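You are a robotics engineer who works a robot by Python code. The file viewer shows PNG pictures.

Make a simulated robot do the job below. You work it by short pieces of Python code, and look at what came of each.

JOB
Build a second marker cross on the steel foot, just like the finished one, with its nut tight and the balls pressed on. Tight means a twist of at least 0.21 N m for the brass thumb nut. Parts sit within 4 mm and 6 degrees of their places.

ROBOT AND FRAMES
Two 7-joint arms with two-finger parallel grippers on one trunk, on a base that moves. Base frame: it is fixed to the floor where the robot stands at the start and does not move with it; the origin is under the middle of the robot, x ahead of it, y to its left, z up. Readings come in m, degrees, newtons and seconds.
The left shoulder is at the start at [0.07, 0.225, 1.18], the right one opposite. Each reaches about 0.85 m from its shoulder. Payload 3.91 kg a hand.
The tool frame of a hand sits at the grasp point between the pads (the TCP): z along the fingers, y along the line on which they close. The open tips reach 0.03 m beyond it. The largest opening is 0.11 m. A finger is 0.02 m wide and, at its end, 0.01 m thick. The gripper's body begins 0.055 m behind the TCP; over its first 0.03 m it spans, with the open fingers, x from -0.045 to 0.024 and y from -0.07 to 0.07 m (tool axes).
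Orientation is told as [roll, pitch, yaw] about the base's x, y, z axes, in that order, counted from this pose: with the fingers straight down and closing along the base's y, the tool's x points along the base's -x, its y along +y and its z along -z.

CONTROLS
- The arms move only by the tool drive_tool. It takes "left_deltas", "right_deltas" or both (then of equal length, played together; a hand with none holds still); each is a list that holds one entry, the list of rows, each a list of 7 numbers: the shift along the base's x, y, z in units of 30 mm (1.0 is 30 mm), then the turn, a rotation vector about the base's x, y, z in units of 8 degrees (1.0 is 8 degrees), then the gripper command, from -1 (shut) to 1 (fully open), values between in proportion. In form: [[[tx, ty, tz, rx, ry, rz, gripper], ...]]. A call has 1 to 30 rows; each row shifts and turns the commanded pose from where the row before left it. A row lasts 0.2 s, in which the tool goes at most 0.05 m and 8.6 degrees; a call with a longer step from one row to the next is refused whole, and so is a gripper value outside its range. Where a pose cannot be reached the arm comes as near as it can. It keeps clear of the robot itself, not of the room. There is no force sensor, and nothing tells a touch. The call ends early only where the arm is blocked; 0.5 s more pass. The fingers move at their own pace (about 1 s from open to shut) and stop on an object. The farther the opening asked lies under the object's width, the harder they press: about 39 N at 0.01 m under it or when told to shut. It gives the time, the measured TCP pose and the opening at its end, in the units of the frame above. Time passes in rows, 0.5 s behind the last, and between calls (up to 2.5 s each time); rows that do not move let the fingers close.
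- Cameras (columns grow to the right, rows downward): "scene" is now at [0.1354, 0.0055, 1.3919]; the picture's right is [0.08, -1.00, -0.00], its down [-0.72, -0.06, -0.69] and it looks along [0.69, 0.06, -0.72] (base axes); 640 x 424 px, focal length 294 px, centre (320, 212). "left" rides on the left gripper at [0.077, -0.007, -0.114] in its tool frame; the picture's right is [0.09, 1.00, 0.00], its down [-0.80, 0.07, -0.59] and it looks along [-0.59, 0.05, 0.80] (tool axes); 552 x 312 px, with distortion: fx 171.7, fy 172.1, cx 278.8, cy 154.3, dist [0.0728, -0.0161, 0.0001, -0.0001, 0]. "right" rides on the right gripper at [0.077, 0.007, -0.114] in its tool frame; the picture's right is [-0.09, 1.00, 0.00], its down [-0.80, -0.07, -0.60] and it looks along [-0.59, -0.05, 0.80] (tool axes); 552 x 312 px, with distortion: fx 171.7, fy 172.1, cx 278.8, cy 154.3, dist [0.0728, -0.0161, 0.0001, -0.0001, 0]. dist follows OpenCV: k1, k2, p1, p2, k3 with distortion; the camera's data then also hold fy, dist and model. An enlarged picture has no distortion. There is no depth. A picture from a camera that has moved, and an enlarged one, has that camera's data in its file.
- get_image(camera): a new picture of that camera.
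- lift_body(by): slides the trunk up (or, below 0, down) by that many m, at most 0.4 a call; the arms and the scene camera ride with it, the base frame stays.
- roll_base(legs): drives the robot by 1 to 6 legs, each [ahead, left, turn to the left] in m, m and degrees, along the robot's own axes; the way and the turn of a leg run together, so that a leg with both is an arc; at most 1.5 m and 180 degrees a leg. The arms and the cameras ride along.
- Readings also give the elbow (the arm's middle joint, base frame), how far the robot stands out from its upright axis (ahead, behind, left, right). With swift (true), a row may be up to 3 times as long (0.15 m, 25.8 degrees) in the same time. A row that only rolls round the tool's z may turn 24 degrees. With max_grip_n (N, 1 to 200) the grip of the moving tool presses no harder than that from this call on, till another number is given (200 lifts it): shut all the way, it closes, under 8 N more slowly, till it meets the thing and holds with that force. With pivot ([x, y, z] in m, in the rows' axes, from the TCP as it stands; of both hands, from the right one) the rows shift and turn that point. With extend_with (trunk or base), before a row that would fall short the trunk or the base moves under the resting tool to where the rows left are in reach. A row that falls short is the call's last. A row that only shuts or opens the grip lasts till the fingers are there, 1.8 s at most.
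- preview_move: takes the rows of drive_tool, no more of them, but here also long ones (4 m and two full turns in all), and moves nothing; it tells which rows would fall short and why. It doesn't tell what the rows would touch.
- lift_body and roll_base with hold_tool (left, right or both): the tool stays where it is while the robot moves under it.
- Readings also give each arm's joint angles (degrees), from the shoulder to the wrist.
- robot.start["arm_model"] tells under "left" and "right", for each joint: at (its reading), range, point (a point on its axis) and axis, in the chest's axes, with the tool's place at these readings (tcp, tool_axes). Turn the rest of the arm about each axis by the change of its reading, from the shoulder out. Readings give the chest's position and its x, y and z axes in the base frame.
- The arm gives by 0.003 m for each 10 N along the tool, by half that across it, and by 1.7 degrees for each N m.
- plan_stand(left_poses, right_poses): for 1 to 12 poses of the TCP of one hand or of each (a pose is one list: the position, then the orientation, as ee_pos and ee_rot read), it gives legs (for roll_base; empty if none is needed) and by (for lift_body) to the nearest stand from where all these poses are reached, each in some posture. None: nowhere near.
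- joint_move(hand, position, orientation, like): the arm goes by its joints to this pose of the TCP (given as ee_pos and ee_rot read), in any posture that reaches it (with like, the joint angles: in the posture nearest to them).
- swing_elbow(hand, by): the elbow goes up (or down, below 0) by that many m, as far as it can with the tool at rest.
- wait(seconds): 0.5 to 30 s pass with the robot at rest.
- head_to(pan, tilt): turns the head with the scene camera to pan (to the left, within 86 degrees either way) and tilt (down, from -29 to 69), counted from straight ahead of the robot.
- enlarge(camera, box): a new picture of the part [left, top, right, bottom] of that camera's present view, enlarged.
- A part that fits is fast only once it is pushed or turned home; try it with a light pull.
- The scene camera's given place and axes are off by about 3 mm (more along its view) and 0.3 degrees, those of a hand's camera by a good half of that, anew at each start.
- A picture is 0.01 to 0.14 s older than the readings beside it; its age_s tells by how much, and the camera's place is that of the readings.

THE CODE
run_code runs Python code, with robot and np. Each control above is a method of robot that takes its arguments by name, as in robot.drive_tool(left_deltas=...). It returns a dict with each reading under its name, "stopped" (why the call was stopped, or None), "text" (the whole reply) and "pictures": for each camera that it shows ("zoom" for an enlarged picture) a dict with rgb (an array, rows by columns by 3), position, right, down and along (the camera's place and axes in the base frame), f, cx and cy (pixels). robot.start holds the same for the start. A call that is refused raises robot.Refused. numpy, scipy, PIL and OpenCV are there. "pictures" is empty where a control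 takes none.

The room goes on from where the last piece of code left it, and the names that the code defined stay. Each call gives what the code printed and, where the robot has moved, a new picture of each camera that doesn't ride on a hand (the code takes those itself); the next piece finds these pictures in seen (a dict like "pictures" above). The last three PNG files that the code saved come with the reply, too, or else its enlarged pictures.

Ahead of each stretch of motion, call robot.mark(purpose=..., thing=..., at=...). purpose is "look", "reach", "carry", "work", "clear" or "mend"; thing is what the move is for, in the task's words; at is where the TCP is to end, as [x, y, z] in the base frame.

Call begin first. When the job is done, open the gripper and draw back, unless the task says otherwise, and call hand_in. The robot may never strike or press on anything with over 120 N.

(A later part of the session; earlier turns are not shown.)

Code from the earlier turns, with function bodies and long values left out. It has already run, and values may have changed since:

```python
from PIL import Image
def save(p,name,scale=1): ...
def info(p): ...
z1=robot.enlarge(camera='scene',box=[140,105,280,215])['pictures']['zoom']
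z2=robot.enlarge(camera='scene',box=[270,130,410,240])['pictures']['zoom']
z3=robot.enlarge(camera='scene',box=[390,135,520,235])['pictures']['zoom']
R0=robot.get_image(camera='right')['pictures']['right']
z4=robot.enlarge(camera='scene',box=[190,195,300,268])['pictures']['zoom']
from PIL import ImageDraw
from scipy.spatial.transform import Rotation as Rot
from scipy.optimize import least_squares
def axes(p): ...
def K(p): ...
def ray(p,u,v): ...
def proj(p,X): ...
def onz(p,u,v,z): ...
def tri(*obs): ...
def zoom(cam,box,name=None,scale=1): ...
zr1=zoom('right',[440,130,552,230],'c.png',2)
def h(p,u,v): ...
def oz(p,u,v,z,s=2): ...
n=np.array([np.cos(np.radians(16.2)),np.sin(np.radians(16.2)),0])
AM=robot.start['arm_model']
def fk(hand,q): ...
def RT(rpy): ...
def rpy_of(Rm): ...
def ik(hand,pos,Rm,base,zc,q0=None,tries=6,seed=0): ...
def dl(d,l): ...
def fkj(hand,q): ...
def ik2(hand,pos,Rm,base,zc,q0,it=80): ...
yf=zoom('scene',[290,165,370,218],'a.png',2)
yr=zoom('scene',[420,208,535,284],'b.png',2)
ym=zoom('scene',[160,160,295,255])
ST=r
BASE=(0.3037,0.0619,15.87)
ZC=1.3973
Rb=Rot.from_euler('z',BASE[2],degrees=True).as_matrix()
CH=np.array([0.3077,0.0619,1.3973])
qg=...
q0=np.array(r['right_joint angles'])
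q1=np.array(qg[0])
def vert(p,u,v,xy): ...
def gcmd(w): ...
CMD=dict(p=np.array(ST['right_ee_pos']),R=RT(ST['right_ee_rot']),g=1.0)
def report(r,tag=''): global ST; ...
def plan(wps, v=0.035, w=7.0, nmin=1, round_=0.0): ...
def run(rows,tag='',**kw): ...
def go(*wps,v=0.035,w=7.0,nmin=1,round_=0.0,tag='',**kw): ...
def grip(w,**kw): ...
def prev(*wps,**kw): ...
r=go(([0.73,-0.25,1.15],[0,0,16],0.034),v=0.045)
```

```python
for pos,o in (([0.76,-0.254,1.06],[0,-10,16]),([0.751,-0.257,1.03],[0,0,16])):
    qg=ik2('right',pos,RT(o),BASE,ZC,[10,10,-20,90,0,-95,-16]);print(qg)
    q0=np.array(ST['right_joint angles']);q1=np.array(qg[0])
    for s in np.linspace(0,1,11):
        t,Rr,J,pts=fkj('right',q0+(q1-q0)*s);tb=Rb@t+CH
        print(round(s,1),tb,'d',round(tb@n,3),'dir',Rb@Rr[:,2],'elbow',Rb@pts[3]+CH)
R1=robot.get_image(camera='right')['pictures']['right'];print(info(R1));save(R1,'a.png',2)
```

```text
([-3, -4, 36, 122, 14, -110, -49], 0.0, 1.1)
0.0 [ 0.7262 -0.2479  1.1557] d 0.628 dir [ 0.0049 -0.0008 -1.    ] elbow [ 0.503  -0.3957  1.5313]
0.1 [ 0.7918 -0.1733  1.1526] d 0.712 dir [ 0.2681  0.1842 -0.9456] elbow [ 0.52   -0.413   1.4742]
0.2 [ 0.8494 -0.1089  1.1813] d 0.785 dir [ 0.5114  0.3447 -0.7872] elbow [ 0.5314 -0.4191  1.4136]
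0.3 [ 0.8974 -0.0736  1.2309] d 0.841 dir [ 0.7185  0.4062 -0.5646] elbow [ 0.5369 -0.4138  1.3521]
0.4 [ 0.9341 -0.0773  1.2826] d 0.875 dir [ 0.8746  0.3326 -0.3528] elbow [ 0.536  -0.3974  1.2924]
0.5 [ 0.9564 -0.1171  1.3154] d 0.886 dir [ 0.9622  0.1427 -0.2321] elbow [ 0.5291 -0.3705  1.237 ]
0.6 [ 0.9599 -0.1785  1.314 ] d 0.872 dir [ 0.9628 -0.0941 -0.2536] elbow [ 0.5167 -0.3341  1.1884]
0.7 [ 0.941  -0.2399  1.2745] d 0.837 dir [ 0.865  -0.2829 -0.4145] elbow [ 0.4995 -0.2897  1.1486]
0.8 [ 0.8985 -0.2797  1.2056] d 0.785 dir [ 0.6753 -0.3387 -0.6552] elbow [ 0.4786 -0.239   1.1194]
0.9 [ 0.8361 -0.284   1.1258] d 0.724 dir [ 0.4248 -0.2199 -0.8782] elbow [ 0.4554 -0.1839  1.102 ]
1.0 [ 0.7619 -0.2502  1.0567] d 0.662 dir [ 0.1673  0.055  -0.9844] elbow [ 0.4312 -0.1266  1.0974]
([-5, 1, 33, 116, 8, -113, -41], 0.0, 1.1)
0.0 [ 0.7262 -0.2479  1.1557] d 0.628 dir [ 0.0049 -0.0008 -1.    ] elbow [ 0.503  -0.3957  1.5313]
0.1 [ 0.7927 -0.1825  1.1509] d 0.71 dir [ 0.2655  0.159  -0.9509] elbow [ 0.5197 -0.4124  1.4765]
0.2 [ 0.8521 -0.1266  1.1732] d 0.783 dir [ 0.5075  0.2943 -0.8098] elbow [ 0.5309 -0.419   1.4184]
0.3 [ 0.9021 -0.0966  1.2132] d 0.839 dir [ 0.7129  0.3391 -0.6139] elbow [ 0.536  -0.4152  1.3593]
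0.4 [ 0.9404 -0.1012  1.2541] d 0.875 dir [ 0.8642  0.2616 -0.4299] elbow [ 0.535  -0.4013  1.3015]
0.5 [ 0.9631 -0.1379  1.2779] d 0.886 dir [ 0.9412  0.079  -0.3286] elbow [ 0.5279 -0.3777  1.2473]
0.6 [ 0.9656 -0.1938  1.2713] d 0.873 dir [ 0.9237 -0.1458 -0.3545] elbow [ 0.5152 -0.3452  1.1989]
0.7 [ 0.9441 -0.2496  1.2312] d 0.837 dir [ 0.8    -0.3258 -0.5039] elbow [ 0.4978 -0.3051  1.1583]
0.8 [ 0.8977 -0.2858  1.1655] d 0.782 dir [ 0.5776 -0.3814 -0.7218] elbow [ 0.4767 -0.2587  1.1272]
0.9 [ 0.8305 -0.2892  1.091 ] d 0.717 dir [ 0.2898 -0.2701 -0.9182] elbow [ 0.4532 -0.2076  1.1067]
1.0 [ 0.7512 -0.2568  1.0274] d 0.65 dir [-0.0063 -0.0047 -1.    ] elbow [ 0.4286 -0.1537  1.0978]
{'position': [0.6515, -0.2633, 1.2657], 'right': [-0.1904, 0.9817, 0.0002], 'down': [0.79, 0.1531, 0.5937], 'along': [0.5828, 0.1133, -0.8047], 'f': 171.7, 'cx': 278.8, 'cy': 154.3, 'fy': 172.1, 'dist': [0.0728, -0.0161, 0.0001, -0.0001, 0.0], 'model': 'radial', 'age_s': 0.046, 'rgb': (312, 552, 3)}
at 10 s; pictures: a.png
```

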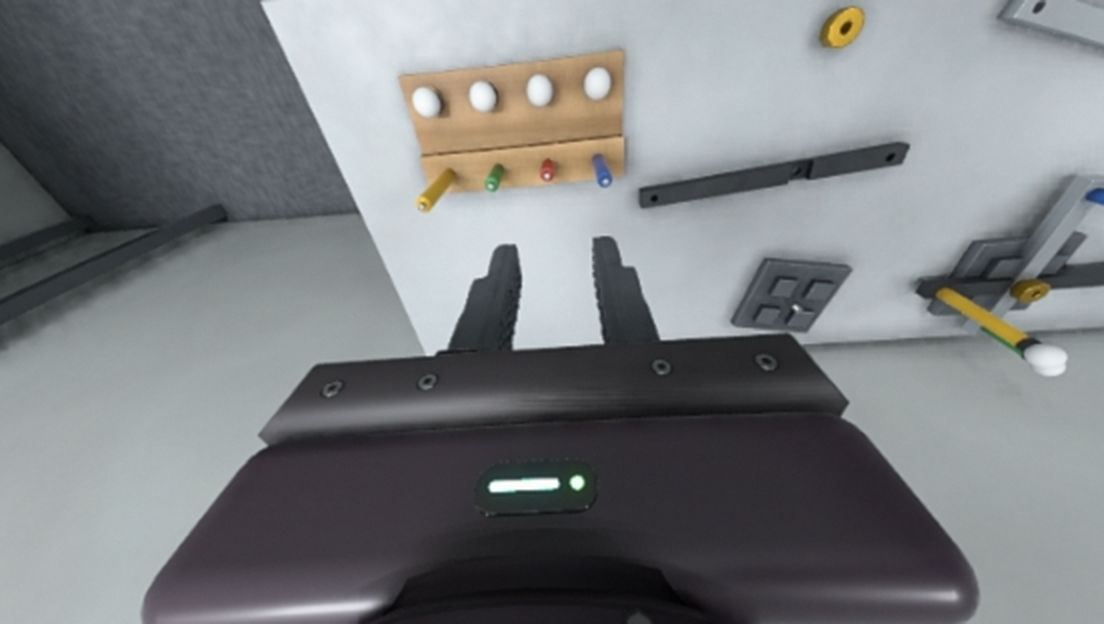

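```python
RG=np.array(AM['right']['range'])
def track(q,p,Rt,it=6):
    for k in range(it):
        t,Rr,J,pts=fkj('right',q)
        e=np.r_[p-t,Rot.from_matrix(Rt@Rr.T).as_rotvec()*0.2];J=J.copy();J[3:]*=0.2
        q=q+np.degrees(J.T@np.linalg.solve(J@J.T+1e-6*np.eye(6),e))
    return q
def selfmotion(q,pos,o,steps=130,pr=10):
    Rt=Rb.T@RT(o);p1=Rb.T@(np.array(pos)-CH);q=np.array(q,float);p0,Rr0=fkj('right',q)[:2]
    rv=Rot.from_matrix(Rt@Rr0.T).as_rotvec()
    for s in np.linspace(0,1,20): q=track(q,p0+s*(p1-p0),Rot.from_rotvec(rv*s).as_matrix()@Rr0)
    last=None
    for k in range(steps):
        t,Rr,J,pts=fkj('right',q);nv=np.linalg.svd(J)[2][-1]
        if last is None:
            if fkj('right',q+nv)[3][3][2]>pts[3][2]: nv=-nv
        elif nv@last<0: nv=-nv
        last=nv
        if k%pr==0: print(np.round(q),round(pts[3][2]+ZC,3),'OUT' if ((q<RG[:,0])|(q>RG[:,1])).any() else '')
        q=track(q+3*nv,p1,Rt)
selfmotion(ST['right_joint angles'],[0.751,-0.257,1.0],[0,0,16])
z=zoom('right',[190,15,330,110],'a.png',2);Rz1=z
Rz1b=zoom('right',[310,50,470,170],'b.png',2)
```

```text
[-44. 102.   9. 110. -54.  -3. 114.] 1.432 
[-60.  95.  31. 109. -61.  -6. 111.] 1.402 
[-80.  94.  53. 109. -64.  -8. 110.] 1.392 OUT
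[-101.   93.   75.  108.  -65.   -9.  109.] 1.386 OUT
[-122.   93.   96.  108.  -66.   -9.  109.] 1.382 OUT
[-143.   93.  118.  108.  -67.  -10.  108.] 1.376 OUT
[-163.   94.  140.  108.  -69.  -11.  108.] 1.369 OUT
[-182.   98.  162.  107.  -73.  -13.  106.] 1.35 OUT
[-191.  111.  181.  105.  -85.  -22.  102.] 1.292 OUT
[-188.  127.  192.  101. -101.  -36.   98.] 1.218 OUT
[-181.  143.  201.   97. -119.  -49.  100.] 1.164 OUT
[-172.  154.  208.   93. -139.  -61.  109.] 1.138 OUT
[-165.  161.  212.   89. -161.  -67.  126.] 1.132 OUT
at 10 s; pictures: a.png, b.png
```

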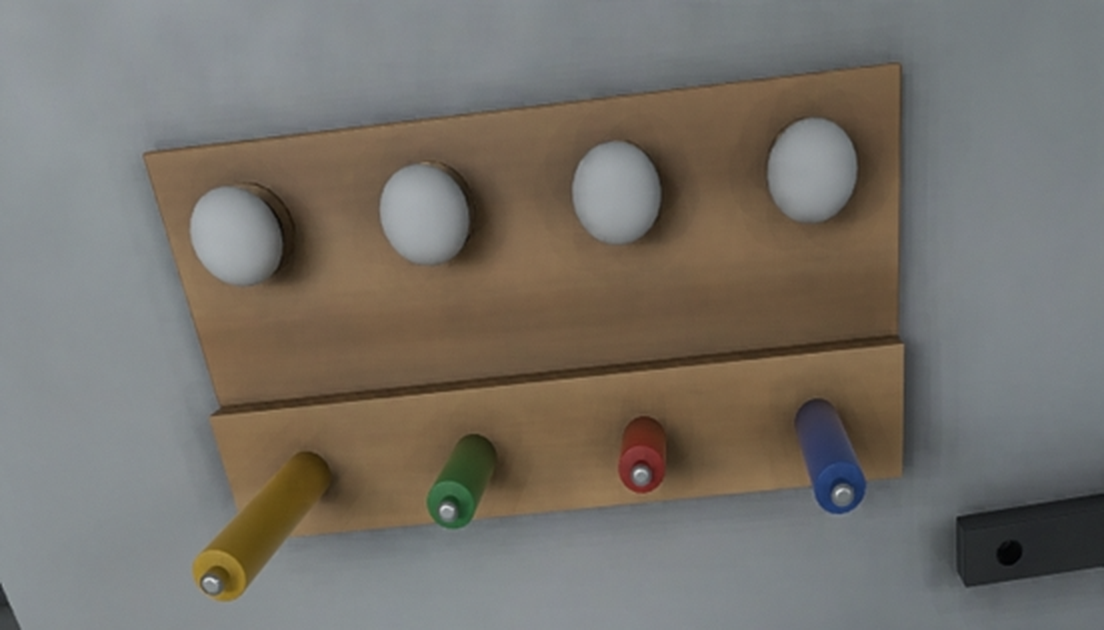

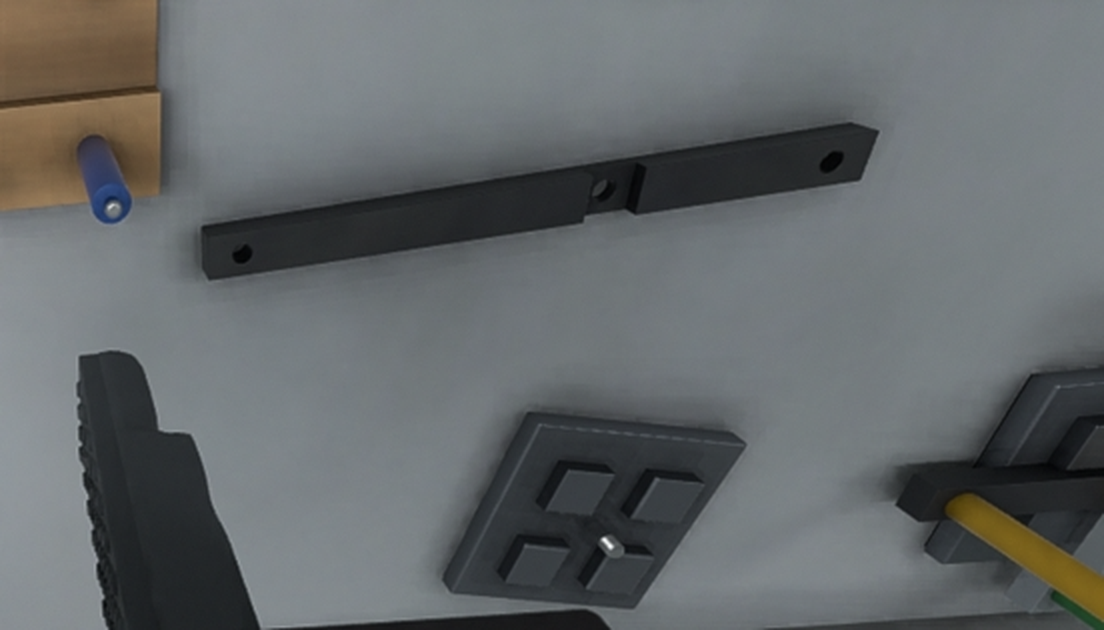

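```python
pos,o=[0.765,-0.253,1.075],[0,-13,16]
qg=ik2('right',pos,RT(o),BASE,ZC,[10,10,-20,90,0,-95,-16]);print(qg)
try:
    r=robot.joint_move(hand='right',position=pos,orientation=o,like=[float(a) for a in qg[0]])
    CMD['p']=np.array(pos);CMD['R']=RT(o);report(r);print(r['text'])
except robot.Refused as e: print('refused',e)
```

```text
([-2, -4, 37, 124, 15, -111, -52], 0.0, 1.1)
 t 15.7 pos [0.7637, -0.2528, 1.0761] rot [0.1, -13.2, 15.9] w 0.0333 err mm [-1.3  0.2  1.1] deg [ 0.15 -0.17 -0.08] q [-1.4, -4.8, 37.6, 124.7, 15.3, -110.8, -52.0] chest z 1.3979 stopped None
time_s: 15.7
left_ee_pos: [0.7531, 0.307, 1.3733]
left_ee_rot: [0.1, 0.2, 15.9]
left_gripper_width: 0.1102
left_joint angles: [141.1, 17.0, -121.9, 84.5, -84.1, 48.8, 145.9]
left_elbow: [0.4708, 0.4193, 1.6166]
right_ee_pos: [0.7637, -0.2528, 1.0761]
right_ee_rot: [0.1, -13.2, 15.9]
right_gripper_width: 0.0333
right_joint angles: [-1.4, -4.8, 37.6, 124.7, 15.3, -110.8, -52.0]
right_elbow: [0.4323, -0.1222, 1.0978]
trunk travel left (down, up): [-0.893, 0.047]
robot x, y, heading: [0.3008, 0.0607, 15.9]
stands out: [0.554, 0.265, 0.373, 0.485]
chest position: [0.3055, 0.0619, 1.3979]
chest axes: [[0.9619, 0.2733, -0.0033], [-0.2733, 0.9619, 0.0007], [0.0034, 0.0003, 1.0]]
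head pan, tilt: [-10.0, 62.0]
at 16 s; pictures: scene
```

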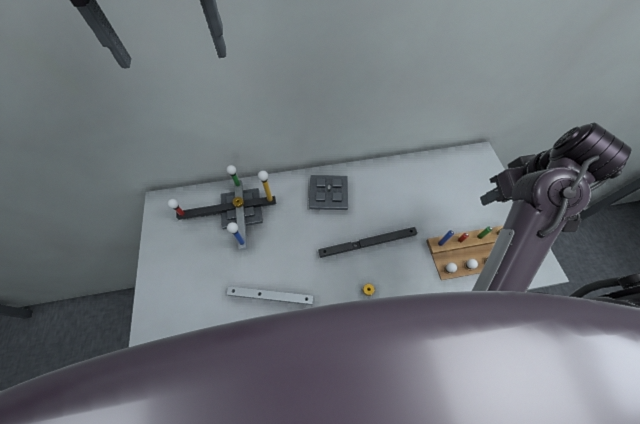

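```python
from scipy import ndimage as ndi
CUR={}
def snap(cam='right'):
    CUR[cam]=robot.get_image(camera=cam)['pictures'][cam];return CUR[cam]
def zat(X,cam='right',wd=92):
    p=CUR[cam];H,Wd=p['rgb'].shape[:2];u,v=proj(p,X);ht=wd*H/Wd
    l=min(max(u-wd/2,0),Wd-wd);t=min(max(v-ht/2,0),H-ht)
    z=zoom(cam,[l,t,l+wd,t+ht]);z['cam']=cam;z['tcp']=(np.array(ST['right_ee_pos']),RT(ST['right_ee_rot']));return z
def samp(img,uv):
    return np.stack([ndi.map_coordinates(img[...,c],[uv[...,1]-.5,uv[...,0]-.5],order=1,mode='nearest') for c in range(img.shape[2])],-1)
def edges(p,pts,nr,rng,chan=None,pol=0):
    img=ndi.gaussian_filter(np.asarray(p['rgb'],float),(0.7,0.7,0));s=np.arange(-rng,rng+.01,.25)
    pr=samp(img,pts[:,None,:]+s[None,:,None]*nr[:,None,:])
    if chan is not None:
        g=np.gradient(pr@np.array(chan,float),axis=1);g=g*pol if pol else np.abs(g)
    else: g=np.linalg.norm(np.gradient(pr,axis=1),axis=2)
    g=ndi.gaussian_filter1d(g,1.5,axis=1);i=g.argmax(1)
    return pts+s[i][:,None]*nr,g.max(1)*4,(i>0)&(i<len(s)-1)
def ring(c,r,nrm,a):
    nrm=np.array(nrm,float)/np.linalg.norm(nrm);e1=np.array([1.,0,0])-nrm*nrm[0];e1/=np.linalg.norm(e1);e2=np.cross(nrm,e1)
    return np.array(c)+r*(np.cos(a)[:,None]*e1+np.sin(a)[:,None]*e2),e1,e2
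def fitc(p,c,r,sphere=False,rngs=(12,5,3),chan=None,pol=0,arc=(0,360),fixr=False,nrm=(0,0,1)):
    c=np.array(c,float);o=np.array(p['position']);a=np.radians(np.linspace(arc[0],arc[1],72,endpoint=False))
    for rng in rngs:
        nn=(o-c) if sphere else np.array(nrm,float)
        P,e1,e2=ring(c,r,nn,a);uv=proj(p,P);uv2=proj(p,ring(c,r,nn,a+.01)[0]);tg=uv2-uv;nr=np.c_[tg[:,1],-tg[:,0]];nr/=np.linalg.norm(nr,axis=1)[:,None]
        nr*=np.sign(((uv-proj(p,c))*nr).sum(1))[:,None]
        E,g,ok=edges(p,uv,nr,rng,chan,pol);ok&=g>0.25*np.median(g)
        Q=[]
        for u,v in E[ok]:
            _,d=ray(p,u,v);q=o+d*((c-o)@nn)/(d@nn)-c;Q.append([q@e1,q@e2])
        Q=np.array(Q)*1000
        f=lambda x:np.linalg.norm(Q-x[:2],axis=1)-(r*1000 if fixr else x[2])
        s=least_squares(f,[0,0,r*1000],loss='cauchy',f_scale=0.15 if rng<6 else 0.5)
        c=c+(s.x[0]*e1+s.x[1]*e2)/1000
        if not fixr: r=s.x[2]/1000
    return dict(c=c,r=r,uv=proj(p,c),E=E[ok],mad=float(np.median(np.abs(s.fun))),p=p,curve=proj(p,ring(c,r,nn,np.linspace(0,6.29,60))[0]))
def tile(fits,name='a.png',half=70,sc=2,cols=4,gain=1.0):
    ims=[]
    for F in fits:
        u,v=np.round(F['uv']).astype(int);im=Image.fromarray(np.clip(np.asarray(F['p']['rgb'],float)*gain,0,255).astype(np.uint8)).crop((u-half,v-half,u+half,v+half)).resize((2*half*sc,)*2,Image.LANCZOS)
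        d=ImageDraw.Draw(im)
        for x,y in (F['curve'][::2]-[u-half,v-half])*sc: d.ellipse([x-.7,y-.7,x+.7,y+.7],fill=(255,0,255))
        x,y=(F['uv']-[u-half,v-half])*sc;d.ellipse([x-1,y-1,x+1,y+1],fill=(0,255,0));ims.append(im)
    s=2*half*sc;out=Image.new('RGB',(s*min(cols,len(ims)),s*((len(ims)+cols-1)//cols)))
    for i,im in enumerate(ims): out.paste(im,(s*(i%cols),s*(i//cols)))
    out.save(name)
PT=dict(ball0=[0.6705,-0.2232,0.875],ball1=[0.6857,-0.276,0.875],ball2=[0.7011,-0.329,0.875],ball3=[0.7161,-0.3816,0.875],
 blkL=[0.7651,-0.1293,0.8672],blkS=[0.6837,0.0968,0.8672],blkM=[0.7119,0.0168,0.8595],nut=[0.5974,-0.0196,0.868],
 greyL=[0.5588,0.1288,0.8668],greyM=[0.5594,0.2438,0.8668],greyS=[0.5594,0.309,0.8668],
 blue=[0.7361,-0.2044,0.9377],red=[0.7512,-0.2569,0.9015],green=[0.7666,-0.3102,0.9183],yellow=[0.7821,-0.3637,0.9606],
 mred=[0.7457,0.4922,0.9383],myellow=[0.8139,0.2621,0.9985],mblue=[0.6793,0.3111,0.975],mgreen=[0.852,0.3623,0.9556])
OBS=[]
def fitname(p,nm,**kw):
    if nm.startswith('ball') or nm[0]=='m': return fitc(p,PT[nm],0.013,sphere=True,chan=(-0.5,0,1.5) if nm[0]=='b' else (1,1,1),pol=-1,**kw)
    if nm in('blue','red','green','yellow'): return fitc(p,PT[nm],0.007,**kw)
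    return fitc(p,PT[nm],0.0045,chan=(1,1,0),pol=1,**kw)
def measure(names,cam='right',p=None,name='a.png',half=70,gain=1.3,**kw):
    if p is None: snap(cam)
    Fs=[]
    for nm in names:
        z=p if p is not None else zat(PT[nm],cam,92 if cam!='scene' else 106)
        F=fitname(z,nm,**kw);F['nm']=nm;Fs.append(F);print(nm,F['c'],'d mm',np.round((F['c']-PT[nm])*1000,1),'r',round(F['r']*1000,2),'mad',round(F['mad'],2))
    tile(Fs,name,half=half,gain=gain);return Fs
F_a=measure(['ball0','ball1','ball2','ball3','blkL','blkS','nut','blkM'],half=70)
F_b=measure(['ball0','ball1','ball2','ball3','blkL'],p=Rz1,name='b.png',half=45)
save(CUR['right'],'c.png',2)
```

```text
ball0 [ 0.6696 -0.2225  0.8751] d mm [-0.9  0.7  0.1] r 12.72 mad 0.19
ball1 [ 0.6854 -0.2744  0.875 ] d mm [-0.3  1.6 -0. ] r 12.97 mad 0.17
ball2 [ 0.7008 -0.329   0.875 ] d mm [-0.3 -0.  -0. ] r 12.31 mad 0.14
ball3 [ 0.7164 -0.3825  0.8754] d mm [ 0.3 -0.9  0.4] r 12.25 mad 0.07
blkL [ 0.7654 -0.1295  0.8672] d mm [ 0.3 -0.2  0. ] r 4.32 mad 0.01
blkS [0.6833 0.0957 0.8672] d mm [-0.4 -1.1  0. ] r 4.32 mad 0.07
nut [ 0.5981 -0.0203  0.868 ] d mm [ 0.7 -0.7  0. ] r 4.4 mad 0.14
blkM [0.7124 0.0158 0.8595] d mm [ 0.5 -1.   0. ] r 4.43 mad 0.16
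ball0 [ 0.6711 -0.2215  0.8752] d mm [0.6 1.7 0.2] r 12.25 mad 0.01
ball1 [ 0.6867 -0.2738  0.875 ] d mm [1.  2.2 0. ] r 12.24 mad 0.02
ball2 [ 0.7023 -0.3262  0.8747] d mm [ 1.2  2.8 -0.3] r 12.24 mad 0.12
ball3 [ 0.7179 -0.3786  0.8744] d mm [ 1.8  3.  -0.6] r 12.26 mad 0.02
blkL [ 0.7643 -0.1275  0.8672] d mm [-0.8  1.8  0. ] r 4.25 mad 0.01
at 16 s; pictures: a.png, b.png, c.png
```

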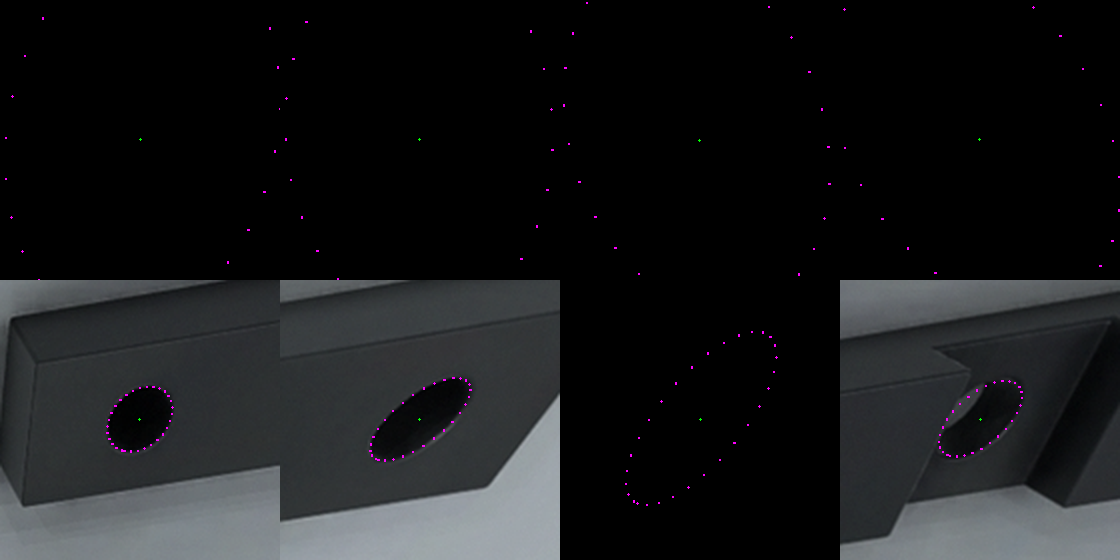

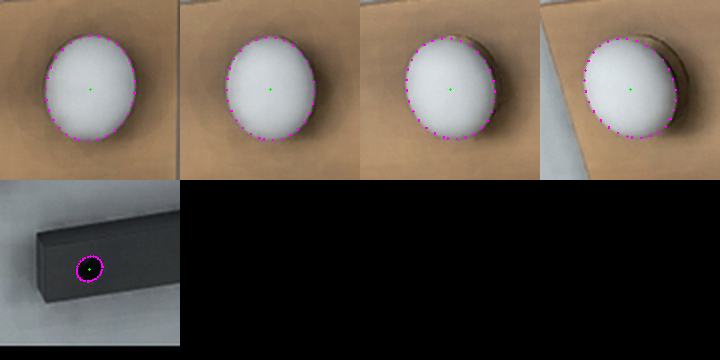

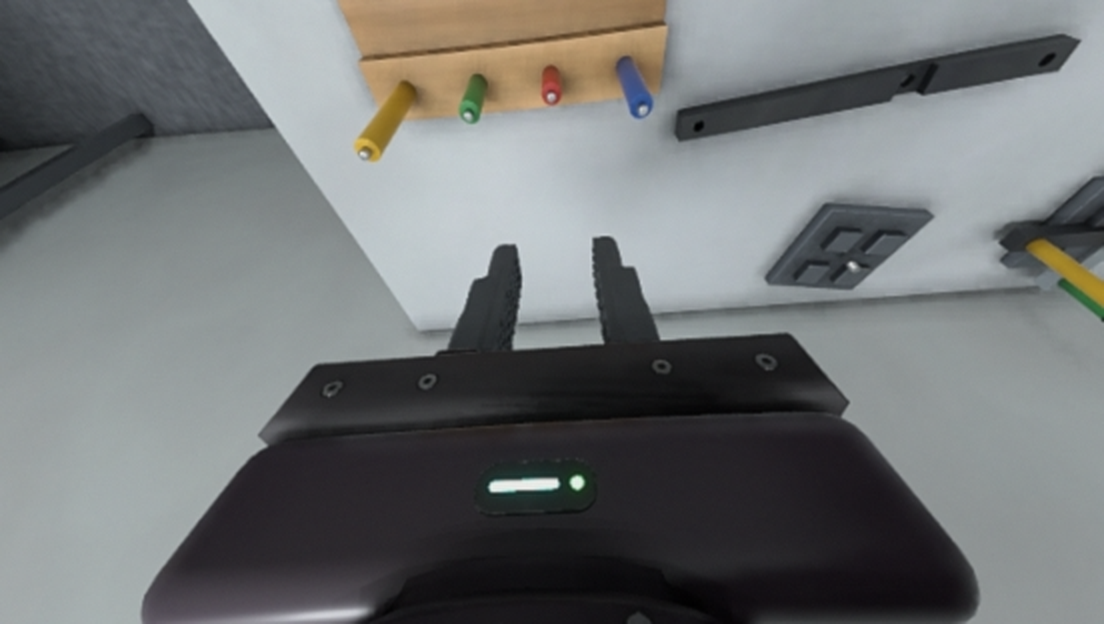

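```python
def incam(p,pos,rot):
    Rm=RT(rot);return Rm.T@(np.array(p['position'])-np.array(pos)),(axes(p)@Rm)[2],(axes(p)@Rm)[0]
print(incam(R0,robot.start['right_ee_pos'],robot.start['right_ee_rot']))
print(incam(R1,[0.7271,-0.2491,1.151],[0,0.1,15.8]))
print(incam(Rz1,[0.7271,-0.2491,1.151],[0,0.1,15.8]))
print(incam(CUR['right'],ST['right_ee_pos'],ST['right_ee_rot']))
F_a2=measure(['blue','red','green','yellow'],half=70,rngs=(8,4,2))
OBS+= [F for F in F_a if F['nm'] in('blkL','blkS')]+F_b+F_a2
g=robot.get_image(camera='right');print({k:v for k,v in g.items() if k!='pictures'})
r=go(([0.7525,-0.257,0.955],[0,0,16],0.034))
F_c=measure(['blue','red','green','blkL','ball0','ball1','ball2'],name='b.png',half=110,rngs=(14,5,3))
print(incam(CUR['right'],ST['right_ee_pos'],ST['right_ee_rot']))
save(CUR['right'],'c.png',2)
```

```text
(array([ 0.0769,  0.0048, -0.1142]), array([-0.591 , -0.0516,  0.8051]), array([-0.0882,  0.9961, -0.0009]))
(array([ 0.0768,  0.0069, -0.1146]), array([-0.593 , -0.0497,  0.8037]), array([-0.0841,  0.9965, -0.0004]))
(array([ 0.0768,  0.0069, -0.1146]), array([-0.593 , -0.0497,  0.8037]), array([-0.0841,  0.9965, -0.0004]))
(array([ 0.0767,  0.0051, -0.1141]), array([-0.593 , -0.0511,  0.8036]), array([-0.0876,  0.9962, -0.0012]))
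blue [ 0.7373 -0.2042  0.9377] d mm [1.2 0.2 0. ] r 6.83 mad 0.05
red [ 0.7525 -0.2569  0.9015] d mm [ 1.3 -0.   0. ] r 6.79 mad 0.05
green [ 0.768  -0.3095  0.9183] d mm [1.4 0.7 0. ] r 6.8 mad 0.05
yellow [ 0.7837 -0.3624  0.9606] d mm [1.6 1.3 0. ] r 6.83 mad 0.04
{'stopped': None, 'text': 'taken', 'taken': ''}
 t 17.6 pos [0.7528, -0.2553, 0.9555] rot [-0.1, -0.1, 16.1] w 0.0333 err mm [0.3 1.7 0.5] deg [-0.07 -0.12  0.1 ] q [-7.1, -1.5, 31.8, 107.7, 13.3, -100.9, -45.1] chest z 1.3979 stopped None
blue [ 0.737  -0.204   0.9377] d mm [0.9 0.4 0. ] r 6.78 mad 0.06
red [ 0.7521 -0.2563  0.9015] d mm [0.9 0.6 0. ] r 6.72 mad 0.04
green [ 0.7673 -0.3085  0.9183] d mm [0.7 1.7 0. ] r 6.73 mad 0.05
blkL [ 0.7649 -0.1295  0.8672] d mm [-0.2 -0.2  0. ] r 4.31 mad 0.0
ball0 [ 0.6721 -0.223   0.875 ] d mm [1.6 0.2 0. ] r 12.31 mad 0.03
ball1 [ 0.6875 -0.2752  0.8751] d mm [1.8 0.8 0.1] r 12.28 mad 0.03
ball2 [ 0.7029 -0.3273  0.8747] d mm [ 1.8  1.7 -0.3] r 12.3 mad 0.03
(array([ 0.0765,  0.0056, -0.1144]), array([-0.5929, -0.0511,  0.8037]), array([-0.0881,  0.9961, -0.0016]))
at 18 s; pictures: scene, a.png, b.png, c.png
```

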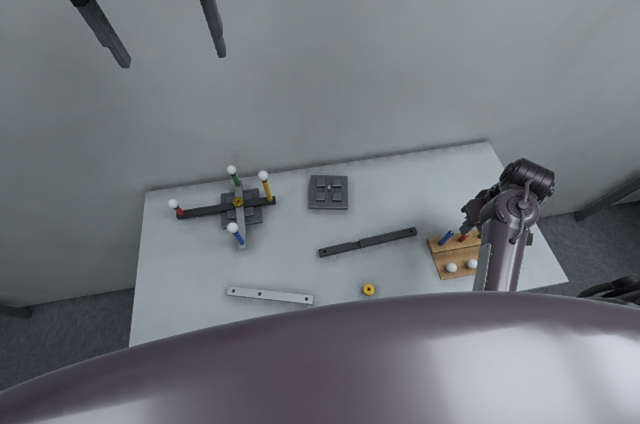

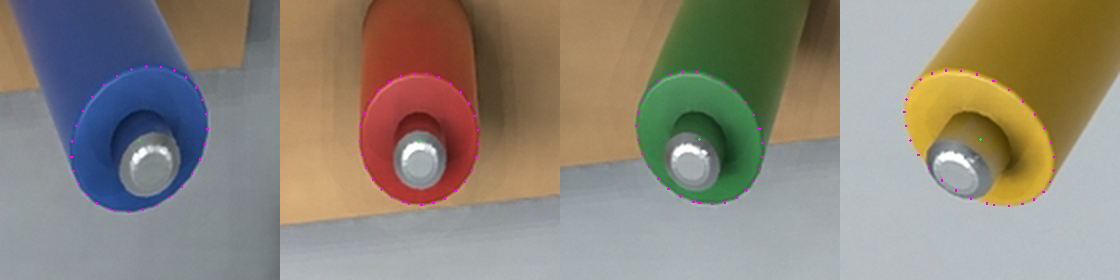

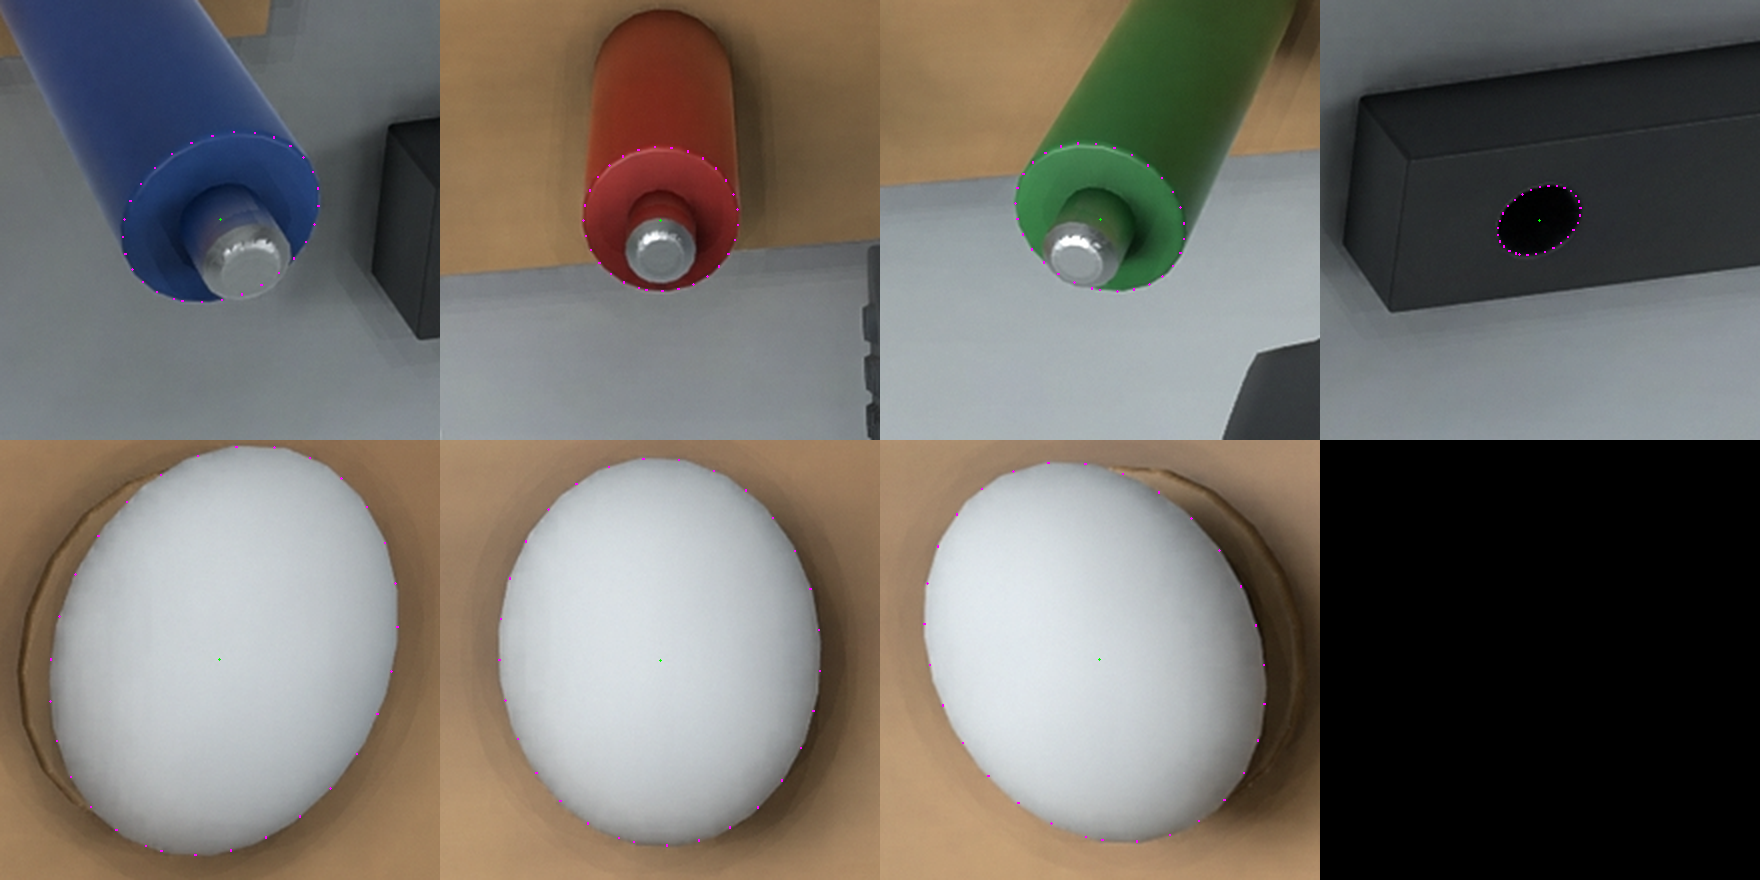

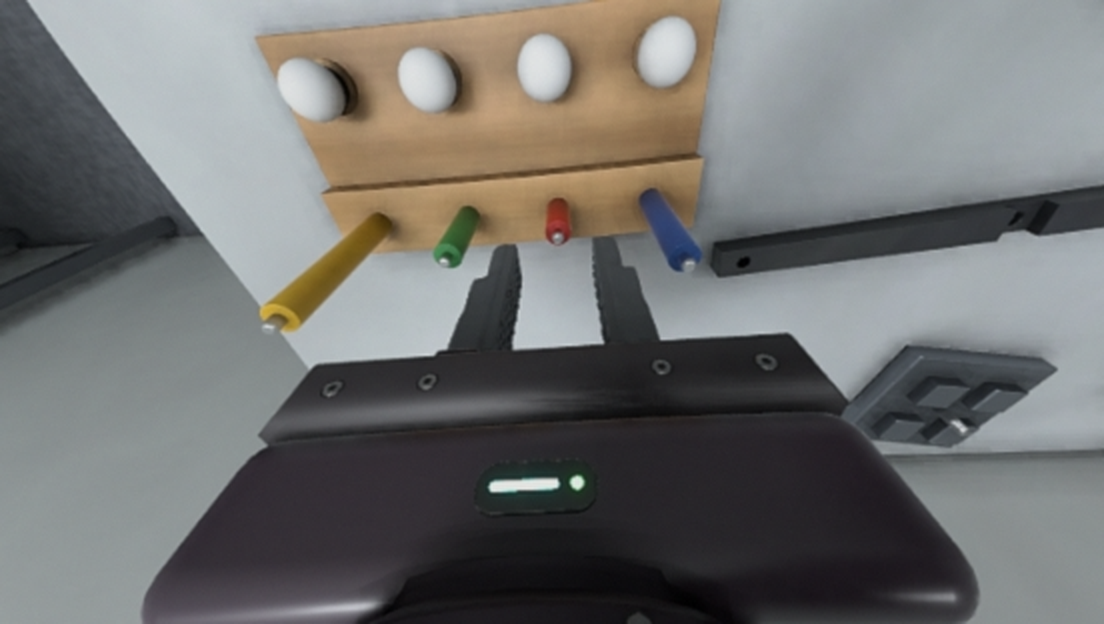

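```python
OBS+=F_c
MC=np.array([0.0767,0.0052,-0.1142]);_M=np.array([[-0.0880,0.9961,-0.0012],[0,0,0],[-0.5925,-0.0512,0.8040]]);_M[1]=np.cross(_M[2],_M[0]);U,_,Vt=np.linalg.svd(_M);MR=U@Vt
def tcp_of(p):
    Rm=axes(p).T@MR;return np.array(p['position'])-Rm@MC,Rm
def toolview(p):
    q=dict(p);q['position']=MC;q['right'],q['down'],q['along']=MR;return q
print(tcp_of(CUR['right'])[0],rpy_of(tcp_of(CUR['right'])[1]))
zt_=zoom('right',[228,108,330,166],'a.png',2);tv=toolview(zt_)
im=Image.open('a.png').convert('RGB');d=ImageDraw.Draw(im)
for s in (-1,1):
    for x in (-0.01,0,0.01):
        for z in (0.03,0.02,0.01,0.0,-0.01):
            u,v=proj(tv,[x,s*0.0333/2,z])*2;d.ellipse([u-2,v-2,u+2,v+2],fill=(255,0,255) if x>0 else ((0,255,0) if x==0 else (255,255,0)))
im.save('a.png')
F_s=measure(['ball0','ball1','blkL','blkS','nut','greyL','greyM','greyS','myellow','mblue','mgreen','mred'],cam='scene',name='b.png',half=45,rngs=(6,3,2))
```

```text
[ 0.7529 -0.2548  0.9558] [-0.0809 -0.1302 16.0903]
ball0 [ 0.6706 -0.2229  0.8749] d mm [ 0.1  0.3 -0.1] r 12.42 mad 0.08
ball1 [ 0.6859 -0.2756  0.8749] d mm [ 0.2  0.4 -0.1] r 12.36 mad 0.1
blkL [ 0.7649 -0.1291  0.8672] d mm [-0.2  0.2  0. ] r 4.3 mad 0.02
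blkS [0.6835 0.0967 0.8672] d mm [-0.2 -0.1  0. ] r 4.45 mad 0.01
nut [ 0.5974 -0.0197  0.868 ] d mm [ 0.  -0.1  0. ] r 4.44 mad 0.01
greyL [0.5586 0.1288 0.8668] d mm [-0.2  0.   0. ] r 4.44 mad 0.01
greyM [0.5591 0.2438 0.8668] d mm [-0.3  0.   0. ] r 4.73 mad 0.0
greyS [0.5594 0.3088 0.8668] d mm [ 0.  -0.2  0. ] r 4.45 mad 0.1
myellow [0.8136 0.2621 0.9983] d mm [-0.3 -0.  -0.2] r 12.39 mad 0.09
mblue [0.6793 0.311  0.9749] d mm [-0.  -0.1 -0.1] r 12.39 mad 0.08
mgreen [0.852  0.3619 0.9555] d mm [ 0.  -0.4 -0.1] r 12.3 mad 0.09
mred [0.7461 0.4922 0.9385] d mm [0.4 0.  0.2] r 11.55 mad 0.07
at 18 s; pictures: a.png, b.png
```

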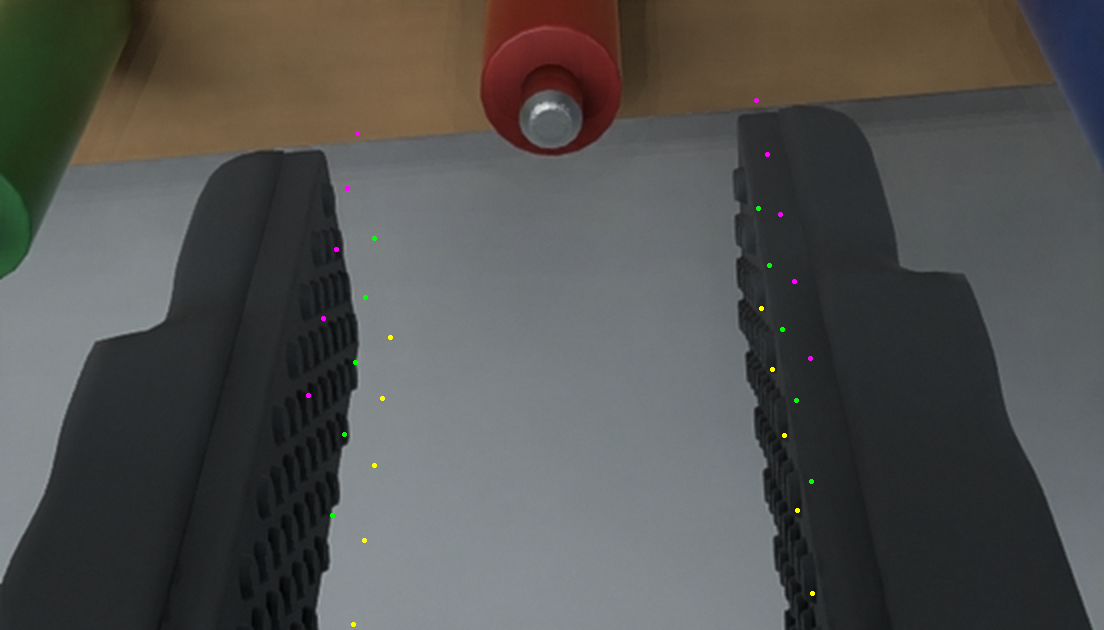

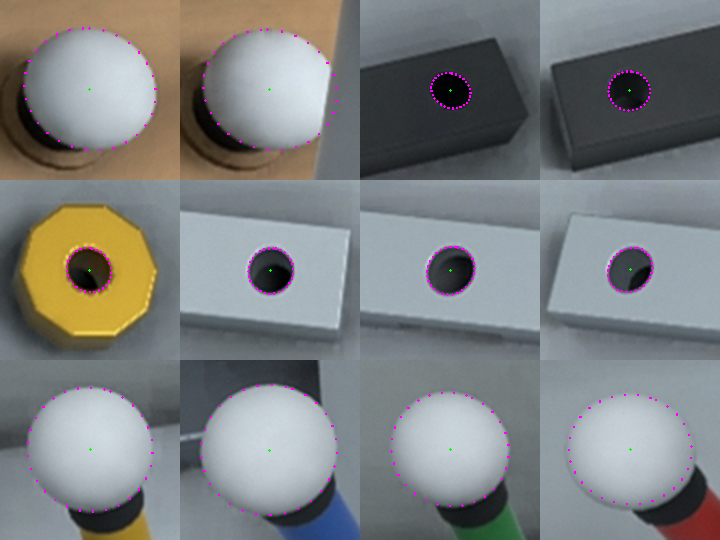

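```python
for F in F_s:
    if F['nm']!='mred': OBS.append(F)
def add(nm,p,u,v,cam,sig=1.0): 
    q=dict(p);q['cam']=cam;OBS.append(dict(nm=nm,p=q,uv=np.array([u,v],float)))
for F in OBS:
    if 'cam' not in F['p']: F['p']['cam']='right'
def addfit(p,names,cam):
    Fs=[]
    for nm in names:
        q=dict(p);q['cam']=cam;F=fitname(q,nm,rngs=(7,3,2));F['nm']=nm;Fs.append(F);print(nm,np.round((F['c']-PT[nm])*1000,1),round(F['r']*1000,2),round(F['mad'],2))
    OBS.extend(Fs);return Fs
Fs=addfit(z2,['blkL','blkS','nut'],'scene')+addfit(z4,['greyL','greyM','greyS'],'scene')+addfit(z3,['ball0','ball1','ball2','ball3','blue','red','green','yellow'],'scene')+addfit(z1,['myellow','mblue'],'scene')+addfit(yr,['ball2','ball3','blue','red','green','yellow'],'scene')+addfit(zr1,['blkS','myellow','mgreen'],'right')+addfit(Rz1b,['blkS'],'right')+addfit(Rz1,['blue','red','green','yellow'],'right')
tile(Fs,'a.png',half=35,cols=8,gain=1.3)
CAL=dict(right=np.zeros(6),scene=np.zeros(6),left=np.zeros(6))
def corr(p,cal=None):
    x=(cal or CAL)[p['cam']];A=axes(p);q=dict(p);q['position']=np.array(p['position'])+x[:3]@A/1000
    q['right'],q['down'],q['along']=Rot.from_rotvec(np.radians(x[3:])).as_matrix().T@A;return q
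def prep(F):
    if 'dc' not in F:
        o,d=ray(F['p'],*F['uv']);F['A']=axes(F['p']);F['o']=o;F['dc']=F['A']@d
FING=[(zt_,(325,151),(739,114))]
def finger_mid(cal):
    x=cal['right'];o=MC+x[:3]@MR/1000;A=Rot.from_rotvec(np.radians(x[3:])).as_matrix().T@MR;out=[]
    for z,a,b in FING:
        P=[]
        for u,v in (a,b):
            d=np.array([(u/2-z['cx'])/z['f'],(v/2-z['cy'])/z['f'],1])@A;P.append(o+d*(0.03-o[2])/d[2])
        out.append(P)
    return np.array(out)
def BA(verbose=True):
    names=sorted({F['nm'] for F in OBS});[prep(F) for F in OBS]
    def un(x): return dict(right=x[:6],scene=x[6:12],left=np.zeros(6)),{nm:x[12+3*i:15+3*i] for i,nm in enumerate(names)}
    def f(x):
        cal,P=un(x);res=[];Rc={k:Rot.from_rotvec(np.radians(v[3:])).as_matrix() for k,v in cal.items()}
        for F in OBS:
            c=F['p']['cam'];o=F['o']*1000+cal[c][:3]@F['A'];d=(Rc[c]@F['dc'])@F['A'];e=P[F['nm']]-o;dist=e@d
            res.extend((e-d*dist)/(0.15+0.0004*abs(dist)))
        fm=finger_mid(cal)[0]*1000
        return np.r_[res,x[:3]/1.5,x[3:6]/0.17,x[6:9]/3,x[9:12]/0.3,fm[:,1].mean()/0.1,np.concatenate([(P[nm]-np.array(PT[nm])*1000)/20 for nm in names])]
    x0=np.r_[CAL['right'],CAL['scene'],np.concatenate([np.array(PT[nm])*1000 for nm in names])]
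    s=least_squares(f,x0,loss='soft_l1');cal,P=un(s.x);CAL.update(cal)
    for nm in names: PT[nm]=P[nm]/1000
    if verbose:
        print(cal,'mount',MC+cal['right'][:3]@MR/1000,'fingers',finger_mid(cal))
        e=np.linalg.norm(s.fun[:3*len(OBS)].reshape(-1,3),axis=1);print('rms',np.sqrt((e**2).mean()),[(F['nm'],F['p']['cam'],round(a,1)) for F,a in zip(OBS,e) if a>2])
        for nm in names: print(nm,PT[nm])
BA()
```

```text
blkL [-0.2 -0.2  0. ] 3.97 0.03
blkS [-0.3 -0.2  0. ] 4.06 0.01
nut [-0.4 -0.5  0. ] 4.02 0.0
greyL [-0.7 -0.2  0. ] 4.34 0.01
greyM [-0.6 -0.1  0. ] 4.64 0.09
greyS [-0.3 -0.3  0. ] 4.33 0.1
ball0 [-0.  -0.1  0. ] 12.44 0.12
ball1 [-0.  -0.1  0.1] 12.46 0.12
ball2 [-0.  -0.1  0. ] 12.43 0.13
ball3 [-0.  -0.2  0.2] 12.39 0.03
blue [ 1.  -0.6  0. ] 6.89 0.1
red [ 0.2 -0.6  0. ] 6.82 0.17
green [ 0.4 -0.4  0. ] 6.85 0.15
yellow [ 1.4 -0.7  0. ] 6.97 0.13
myellow [-0.1  0.  -0.2] 12.4 0.13
mblue [-0.1 -0.1 -0.3] 12.46 0.0
ball2 [ 0.   0.3 -0.2] 12.43 0.09
ball3 [0.2 0.1 0. ] 12.4 0.09
blue [ 0.1 -0.3  0. ] 6.85 0.01
red [ 0.1 -0.3  0. ] 6.84 0.02
green [ 0. -0.  0.] 6.87 0.08
yellow [-0. -0.  0.] 6.83 0.1
blkS [-1.8  0.6  0. ] 7.08 0.3
myellow [-2.   0.4 -2.6] 12.27 0.02
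mgreen [-2.3  0.6 -2.4] 12.23 0.11
blkS [-1.9  0.1  0. ] 4.16 0.01
blue [0.2 2.1 0. ] 6.83 0.02
red [0.5 2.2 0. ] 6.78 0.01
green [0.6 3.1 0. ] 6.78 0.03
yellow [-1.5  1.3  0. ] 4.63 0.4
{'right': array([ 3.2824, -1.1853, -2.6879, -0.1545, -0.4224,  0.0107]), 'scene': array([-3.0827, -0.0969,  2.3273, -0.0956,  0.0948, -0.0718]), 'left': array([0., 0., 0., 0., 0., 0.])} mount [ 0.079   0.0087 -0.1157] fingers [[[ 0.0099 -0.0176  0.03  ]
  [ 0.0101  0.0176  0.03  ]]]
rms 1.5629079841427955 [('blkL', 'right', np.float64(3.0)), ('blue', 'right', np.float64(3.3)), ('red', 'right', np.float64(3.9)), ('green', 'right', np.float64(4.3)), ('yellow', 'scene', np.float64(2.2)), ('blkS', 'right', np.float64(3.0)), ('green', 'right', np.float64(2.1)), ('yellow', 'right', np.float64(7.2))]
ball0 [ 0.6699 -0.2207  0.8743]
ball1 [ 0.6852 -0.2735  0.8743]
ball2 [ 0.7005 -0.3263  0.8745]
ball3 [ 0.716  -0.3791  0.8742]
blkL [ 0.764  -0.1271  0.8663]
blkS [0.683  0.0983 0.8657]
blue [ 0.7352 -0.2018  0.9379]
green [ 0.7661 -0.3077  0.9177]
greyL [0.5583 0.1304 0.8649]
greyM [0.5588 0.2453 0.8649]
greyS [0.559  0.3101 0.8649]
mblue [0.6791 0.3127 0.9724]
mgreen [0.853  0.3646 0.9506]
myellow [0.8145 0.2643 0.9944]
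nut [ 0.5972 -0.018   0.8663]
red [ 0.7507 -0.2547  0.9008]
yellow [ 0.7813 -0.3619  0.9604]
at 18 s; pictures: a.png
```

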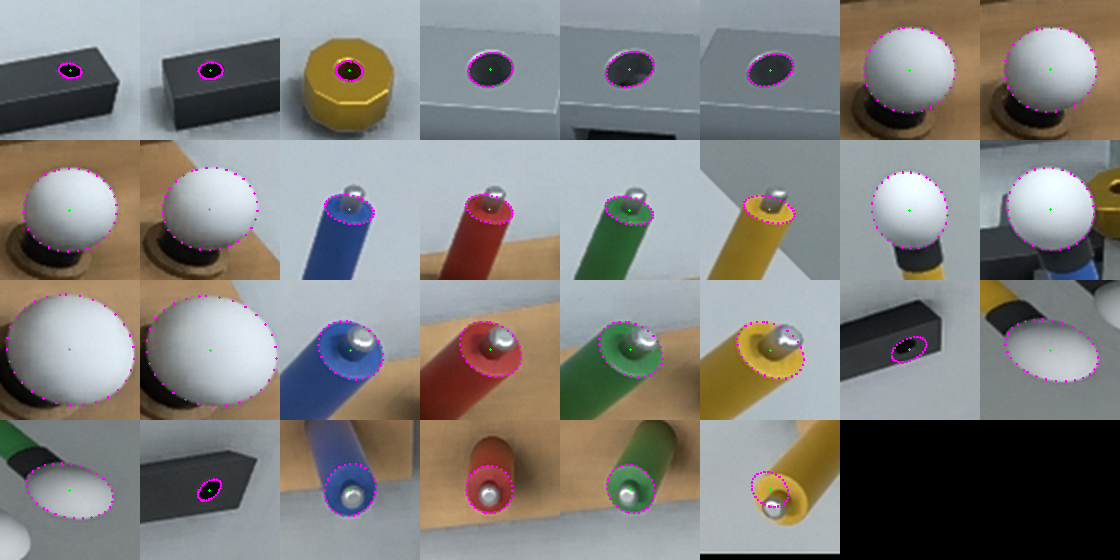

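```python
OBS=[F for F in OBS if F['mad']<0.25]
def key(p): return (p['cam'],tuple(np.round(p['position'],4)),tuple(np.round(p['along'],3)))
def BA(verbose=True,sig=0.5):
    names=sorted({F['nm'] for F in OBS});[prep(F) for F in OBS];keys=sorted({key(F['p']) for F in OBS});ki=[keys.index(key(F['p'])) for F in OBS];n0=12+3*len(names)
    O=np.array([F['o'] for F in OBS])*1000;A=np.array([F['A'] for F in OBS]);DC=np.array([F['dc'] for F in OBS]);ci=np.array([0 if F['p']['cam']=='right' else 1 for F in OBS]);ni=np.array([names.index(F['nm']) for F in OBS])
    P0=np.array([PT[nm] for nm in names])*1000
    def f(x):
        c=x[:12].reshape(2,6);P=x[12:n0].reshape(-1,3);D=x[n0:].reshape(-1,3);Rc=Rot.from_rotvec(np.radians(c[:,3:])).as_matrix()
        o=O+np.einsum('ni,nij->nj',c[ci,:3],A)+D[ki];d=np.einsum('ni,nij->nj',np.einsum('nij,nj->ni',Rc[ci],DC),A);e=P[ni]-o;dist=(e*d).sum(1)[:,None]
        fm=finger_mid(dict(right=c[0]))[0]*1000
        return np.r_[((e-d*dist)/(0.1+0.0003*abs(dist))).ravel(),x[:3]/1.5,x[3:6]/0.17,x[6:9]/3,x[9:12]/0.3,fm[:,1].mean()/0.1,((P-P0)/20).ravel(),D.ravel()/sig]
    s=least_squares(f,np.r_[CAL['right'],CAL['scene'],P0.ravel(),np.zeros(3*len(keys))],loss='soft_l1');CAL['right']=s.x[:6];CAL['scene']=s.x[6:12]
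    for i,nm in enumerate(names): PT[nm]=s.x[12+3*i:15+3*i]/1000
    if verbose:
        print(CAL,'mount',MC+CAL['right'][:3]@MR/1000,'fingers',finger_mid(CAL).round(4).tolist())
        e=np.linalg.norm(s.fun[:3*len(OBS)].reshape(-1,3),axis=1);print('rms',np.sqrt((e**2).mean()),[(F['nm'],F['p']['cam'],round(float(a),1)) for F,a in zip(OBS,e) if a>2])
        for k,dd in zip(keys,s.x[n0:].reshape(-1,3)): print(k[0],np.array(k[1]),dd.round(1))
        for nm in names: print(nm,PT[nm])
BA()
```

```text
{'right': array([ 2.2092, -1.0766, -1.1734, -0.0481, -0.0554,  0.0986]), 'scene': array([-0.0817, -0.0301,  1.0063, -0.1185, -0.1865, -0.1007]), 'left': array([0., 0., 0., 0., 0., 0.])} mount [ 0.0781  0.0075 -0.1145] fingers [[[0.0098, -0.0175, 0.03], [0.01, 0.0175, 0.03]]]
rms 0.41182133304591306 []
right [ 0.3449 -0.2852  1.2811] [0.  0.  0.1]
right [ 0.6515 -0.2633  1.2657] [ 0.4 -1.4  0.2]
right [ 0.6655 -0.2757  1.1697] [-0.2  0.6 -0.5]
right [ 0.6775 -0.271   1.0698] [-0.2  0.   0.1]
scene [0.1354 0.0055 1.3919] [ 0.1 -0.  -0.1]
scene [0.4183 0.0818 1.5897] [-0.1 -0.   0.1]
scene [0.4207 0.0826 1.5891] [0.1 0.1 0. ]
ball0 [ 0.6701 -0.2205  0.8735]
ball1 [ 0.6856 -0.2733  0.8734]
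ball2 [ 0.701  -0.3259  0.8735]
ball3 [ 0.7166 -0.3787  0.8732]
blkL [ 0.764  -0.1264  0.8658]
blkS [0.6818 0.099  0.8664]
blue [ 0.7355 -0.2016  0.9371]
green [ 0.7663 -0.3071  0.9169]
greyL [0.5573 0.1307 0.8653]
greyM [0.5575 0.2458 0.8654]
greyS [0.5576 0.3108 0.8655]
mblue [0.6779 0.3133 0.9731]
mgreen [0.8502 0.3647 0.9539]
myellow [0.8124 0.2647 0.9964]
nut [ 0.5965 -0.0178  0.8665]
red [ 0.7509 -0.2543  0.9   ]
yellow [ 0.7815 -0.3599  0.9601]
at 18 s; pictures: none, as the robot has not moved
```

```python
def snapc(cam='right'):
    p=snap(cam);p['cam']=cam;return corr(p)
def now():
    p=snap('right');return tcp_of(p)
def aim(pos):
    # commanded position that brings the real TCP to pos, from the present offset
    return CMD['p']+np.array(pos)-now()[0]
def zc_(X,cam='right',wd=92):
    return corr(zat(X,cam,wd if cam!='scene' else max(wd,106)))
r=go((aim([0.7509,-0.2543,0.903]),),v=0.025)
t,Rm=now();print(t,rpy_of(Rm))
z=zc_(PT['red']);F=fitc(z,PT['red'],0.0068);print(F['c'],F['r'],F['mad'],'in tool',Rm.T@(F['c']-t))
save(zc_(PT['red']-[0,0,0.01],wd=150),'a.png',2)
```

```text
t 18.7 pos [0.7509, -0.256, 0.9034] rot [-0.1, -0.1, 16.1] w 0.0333 err mm [0.4 0.5 1.2] deg [-0.07 -0.12  0.1 ] q [-6.7, -3.8, 33.1, 100.4, 12.6, -92.4, -46.1] chest z 1.3979 stopped None
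[ 0.7509 -0.2543  0.9034] [-0.1204 -0.0696 16.1407]
[ 0.7511 -0.2548  0.9   ] 0.006650695659567801 0.07688137830642905 in tool [-0.0001 -0.0006  0.0034]
at 19 s; pictures: scene, a.png
```

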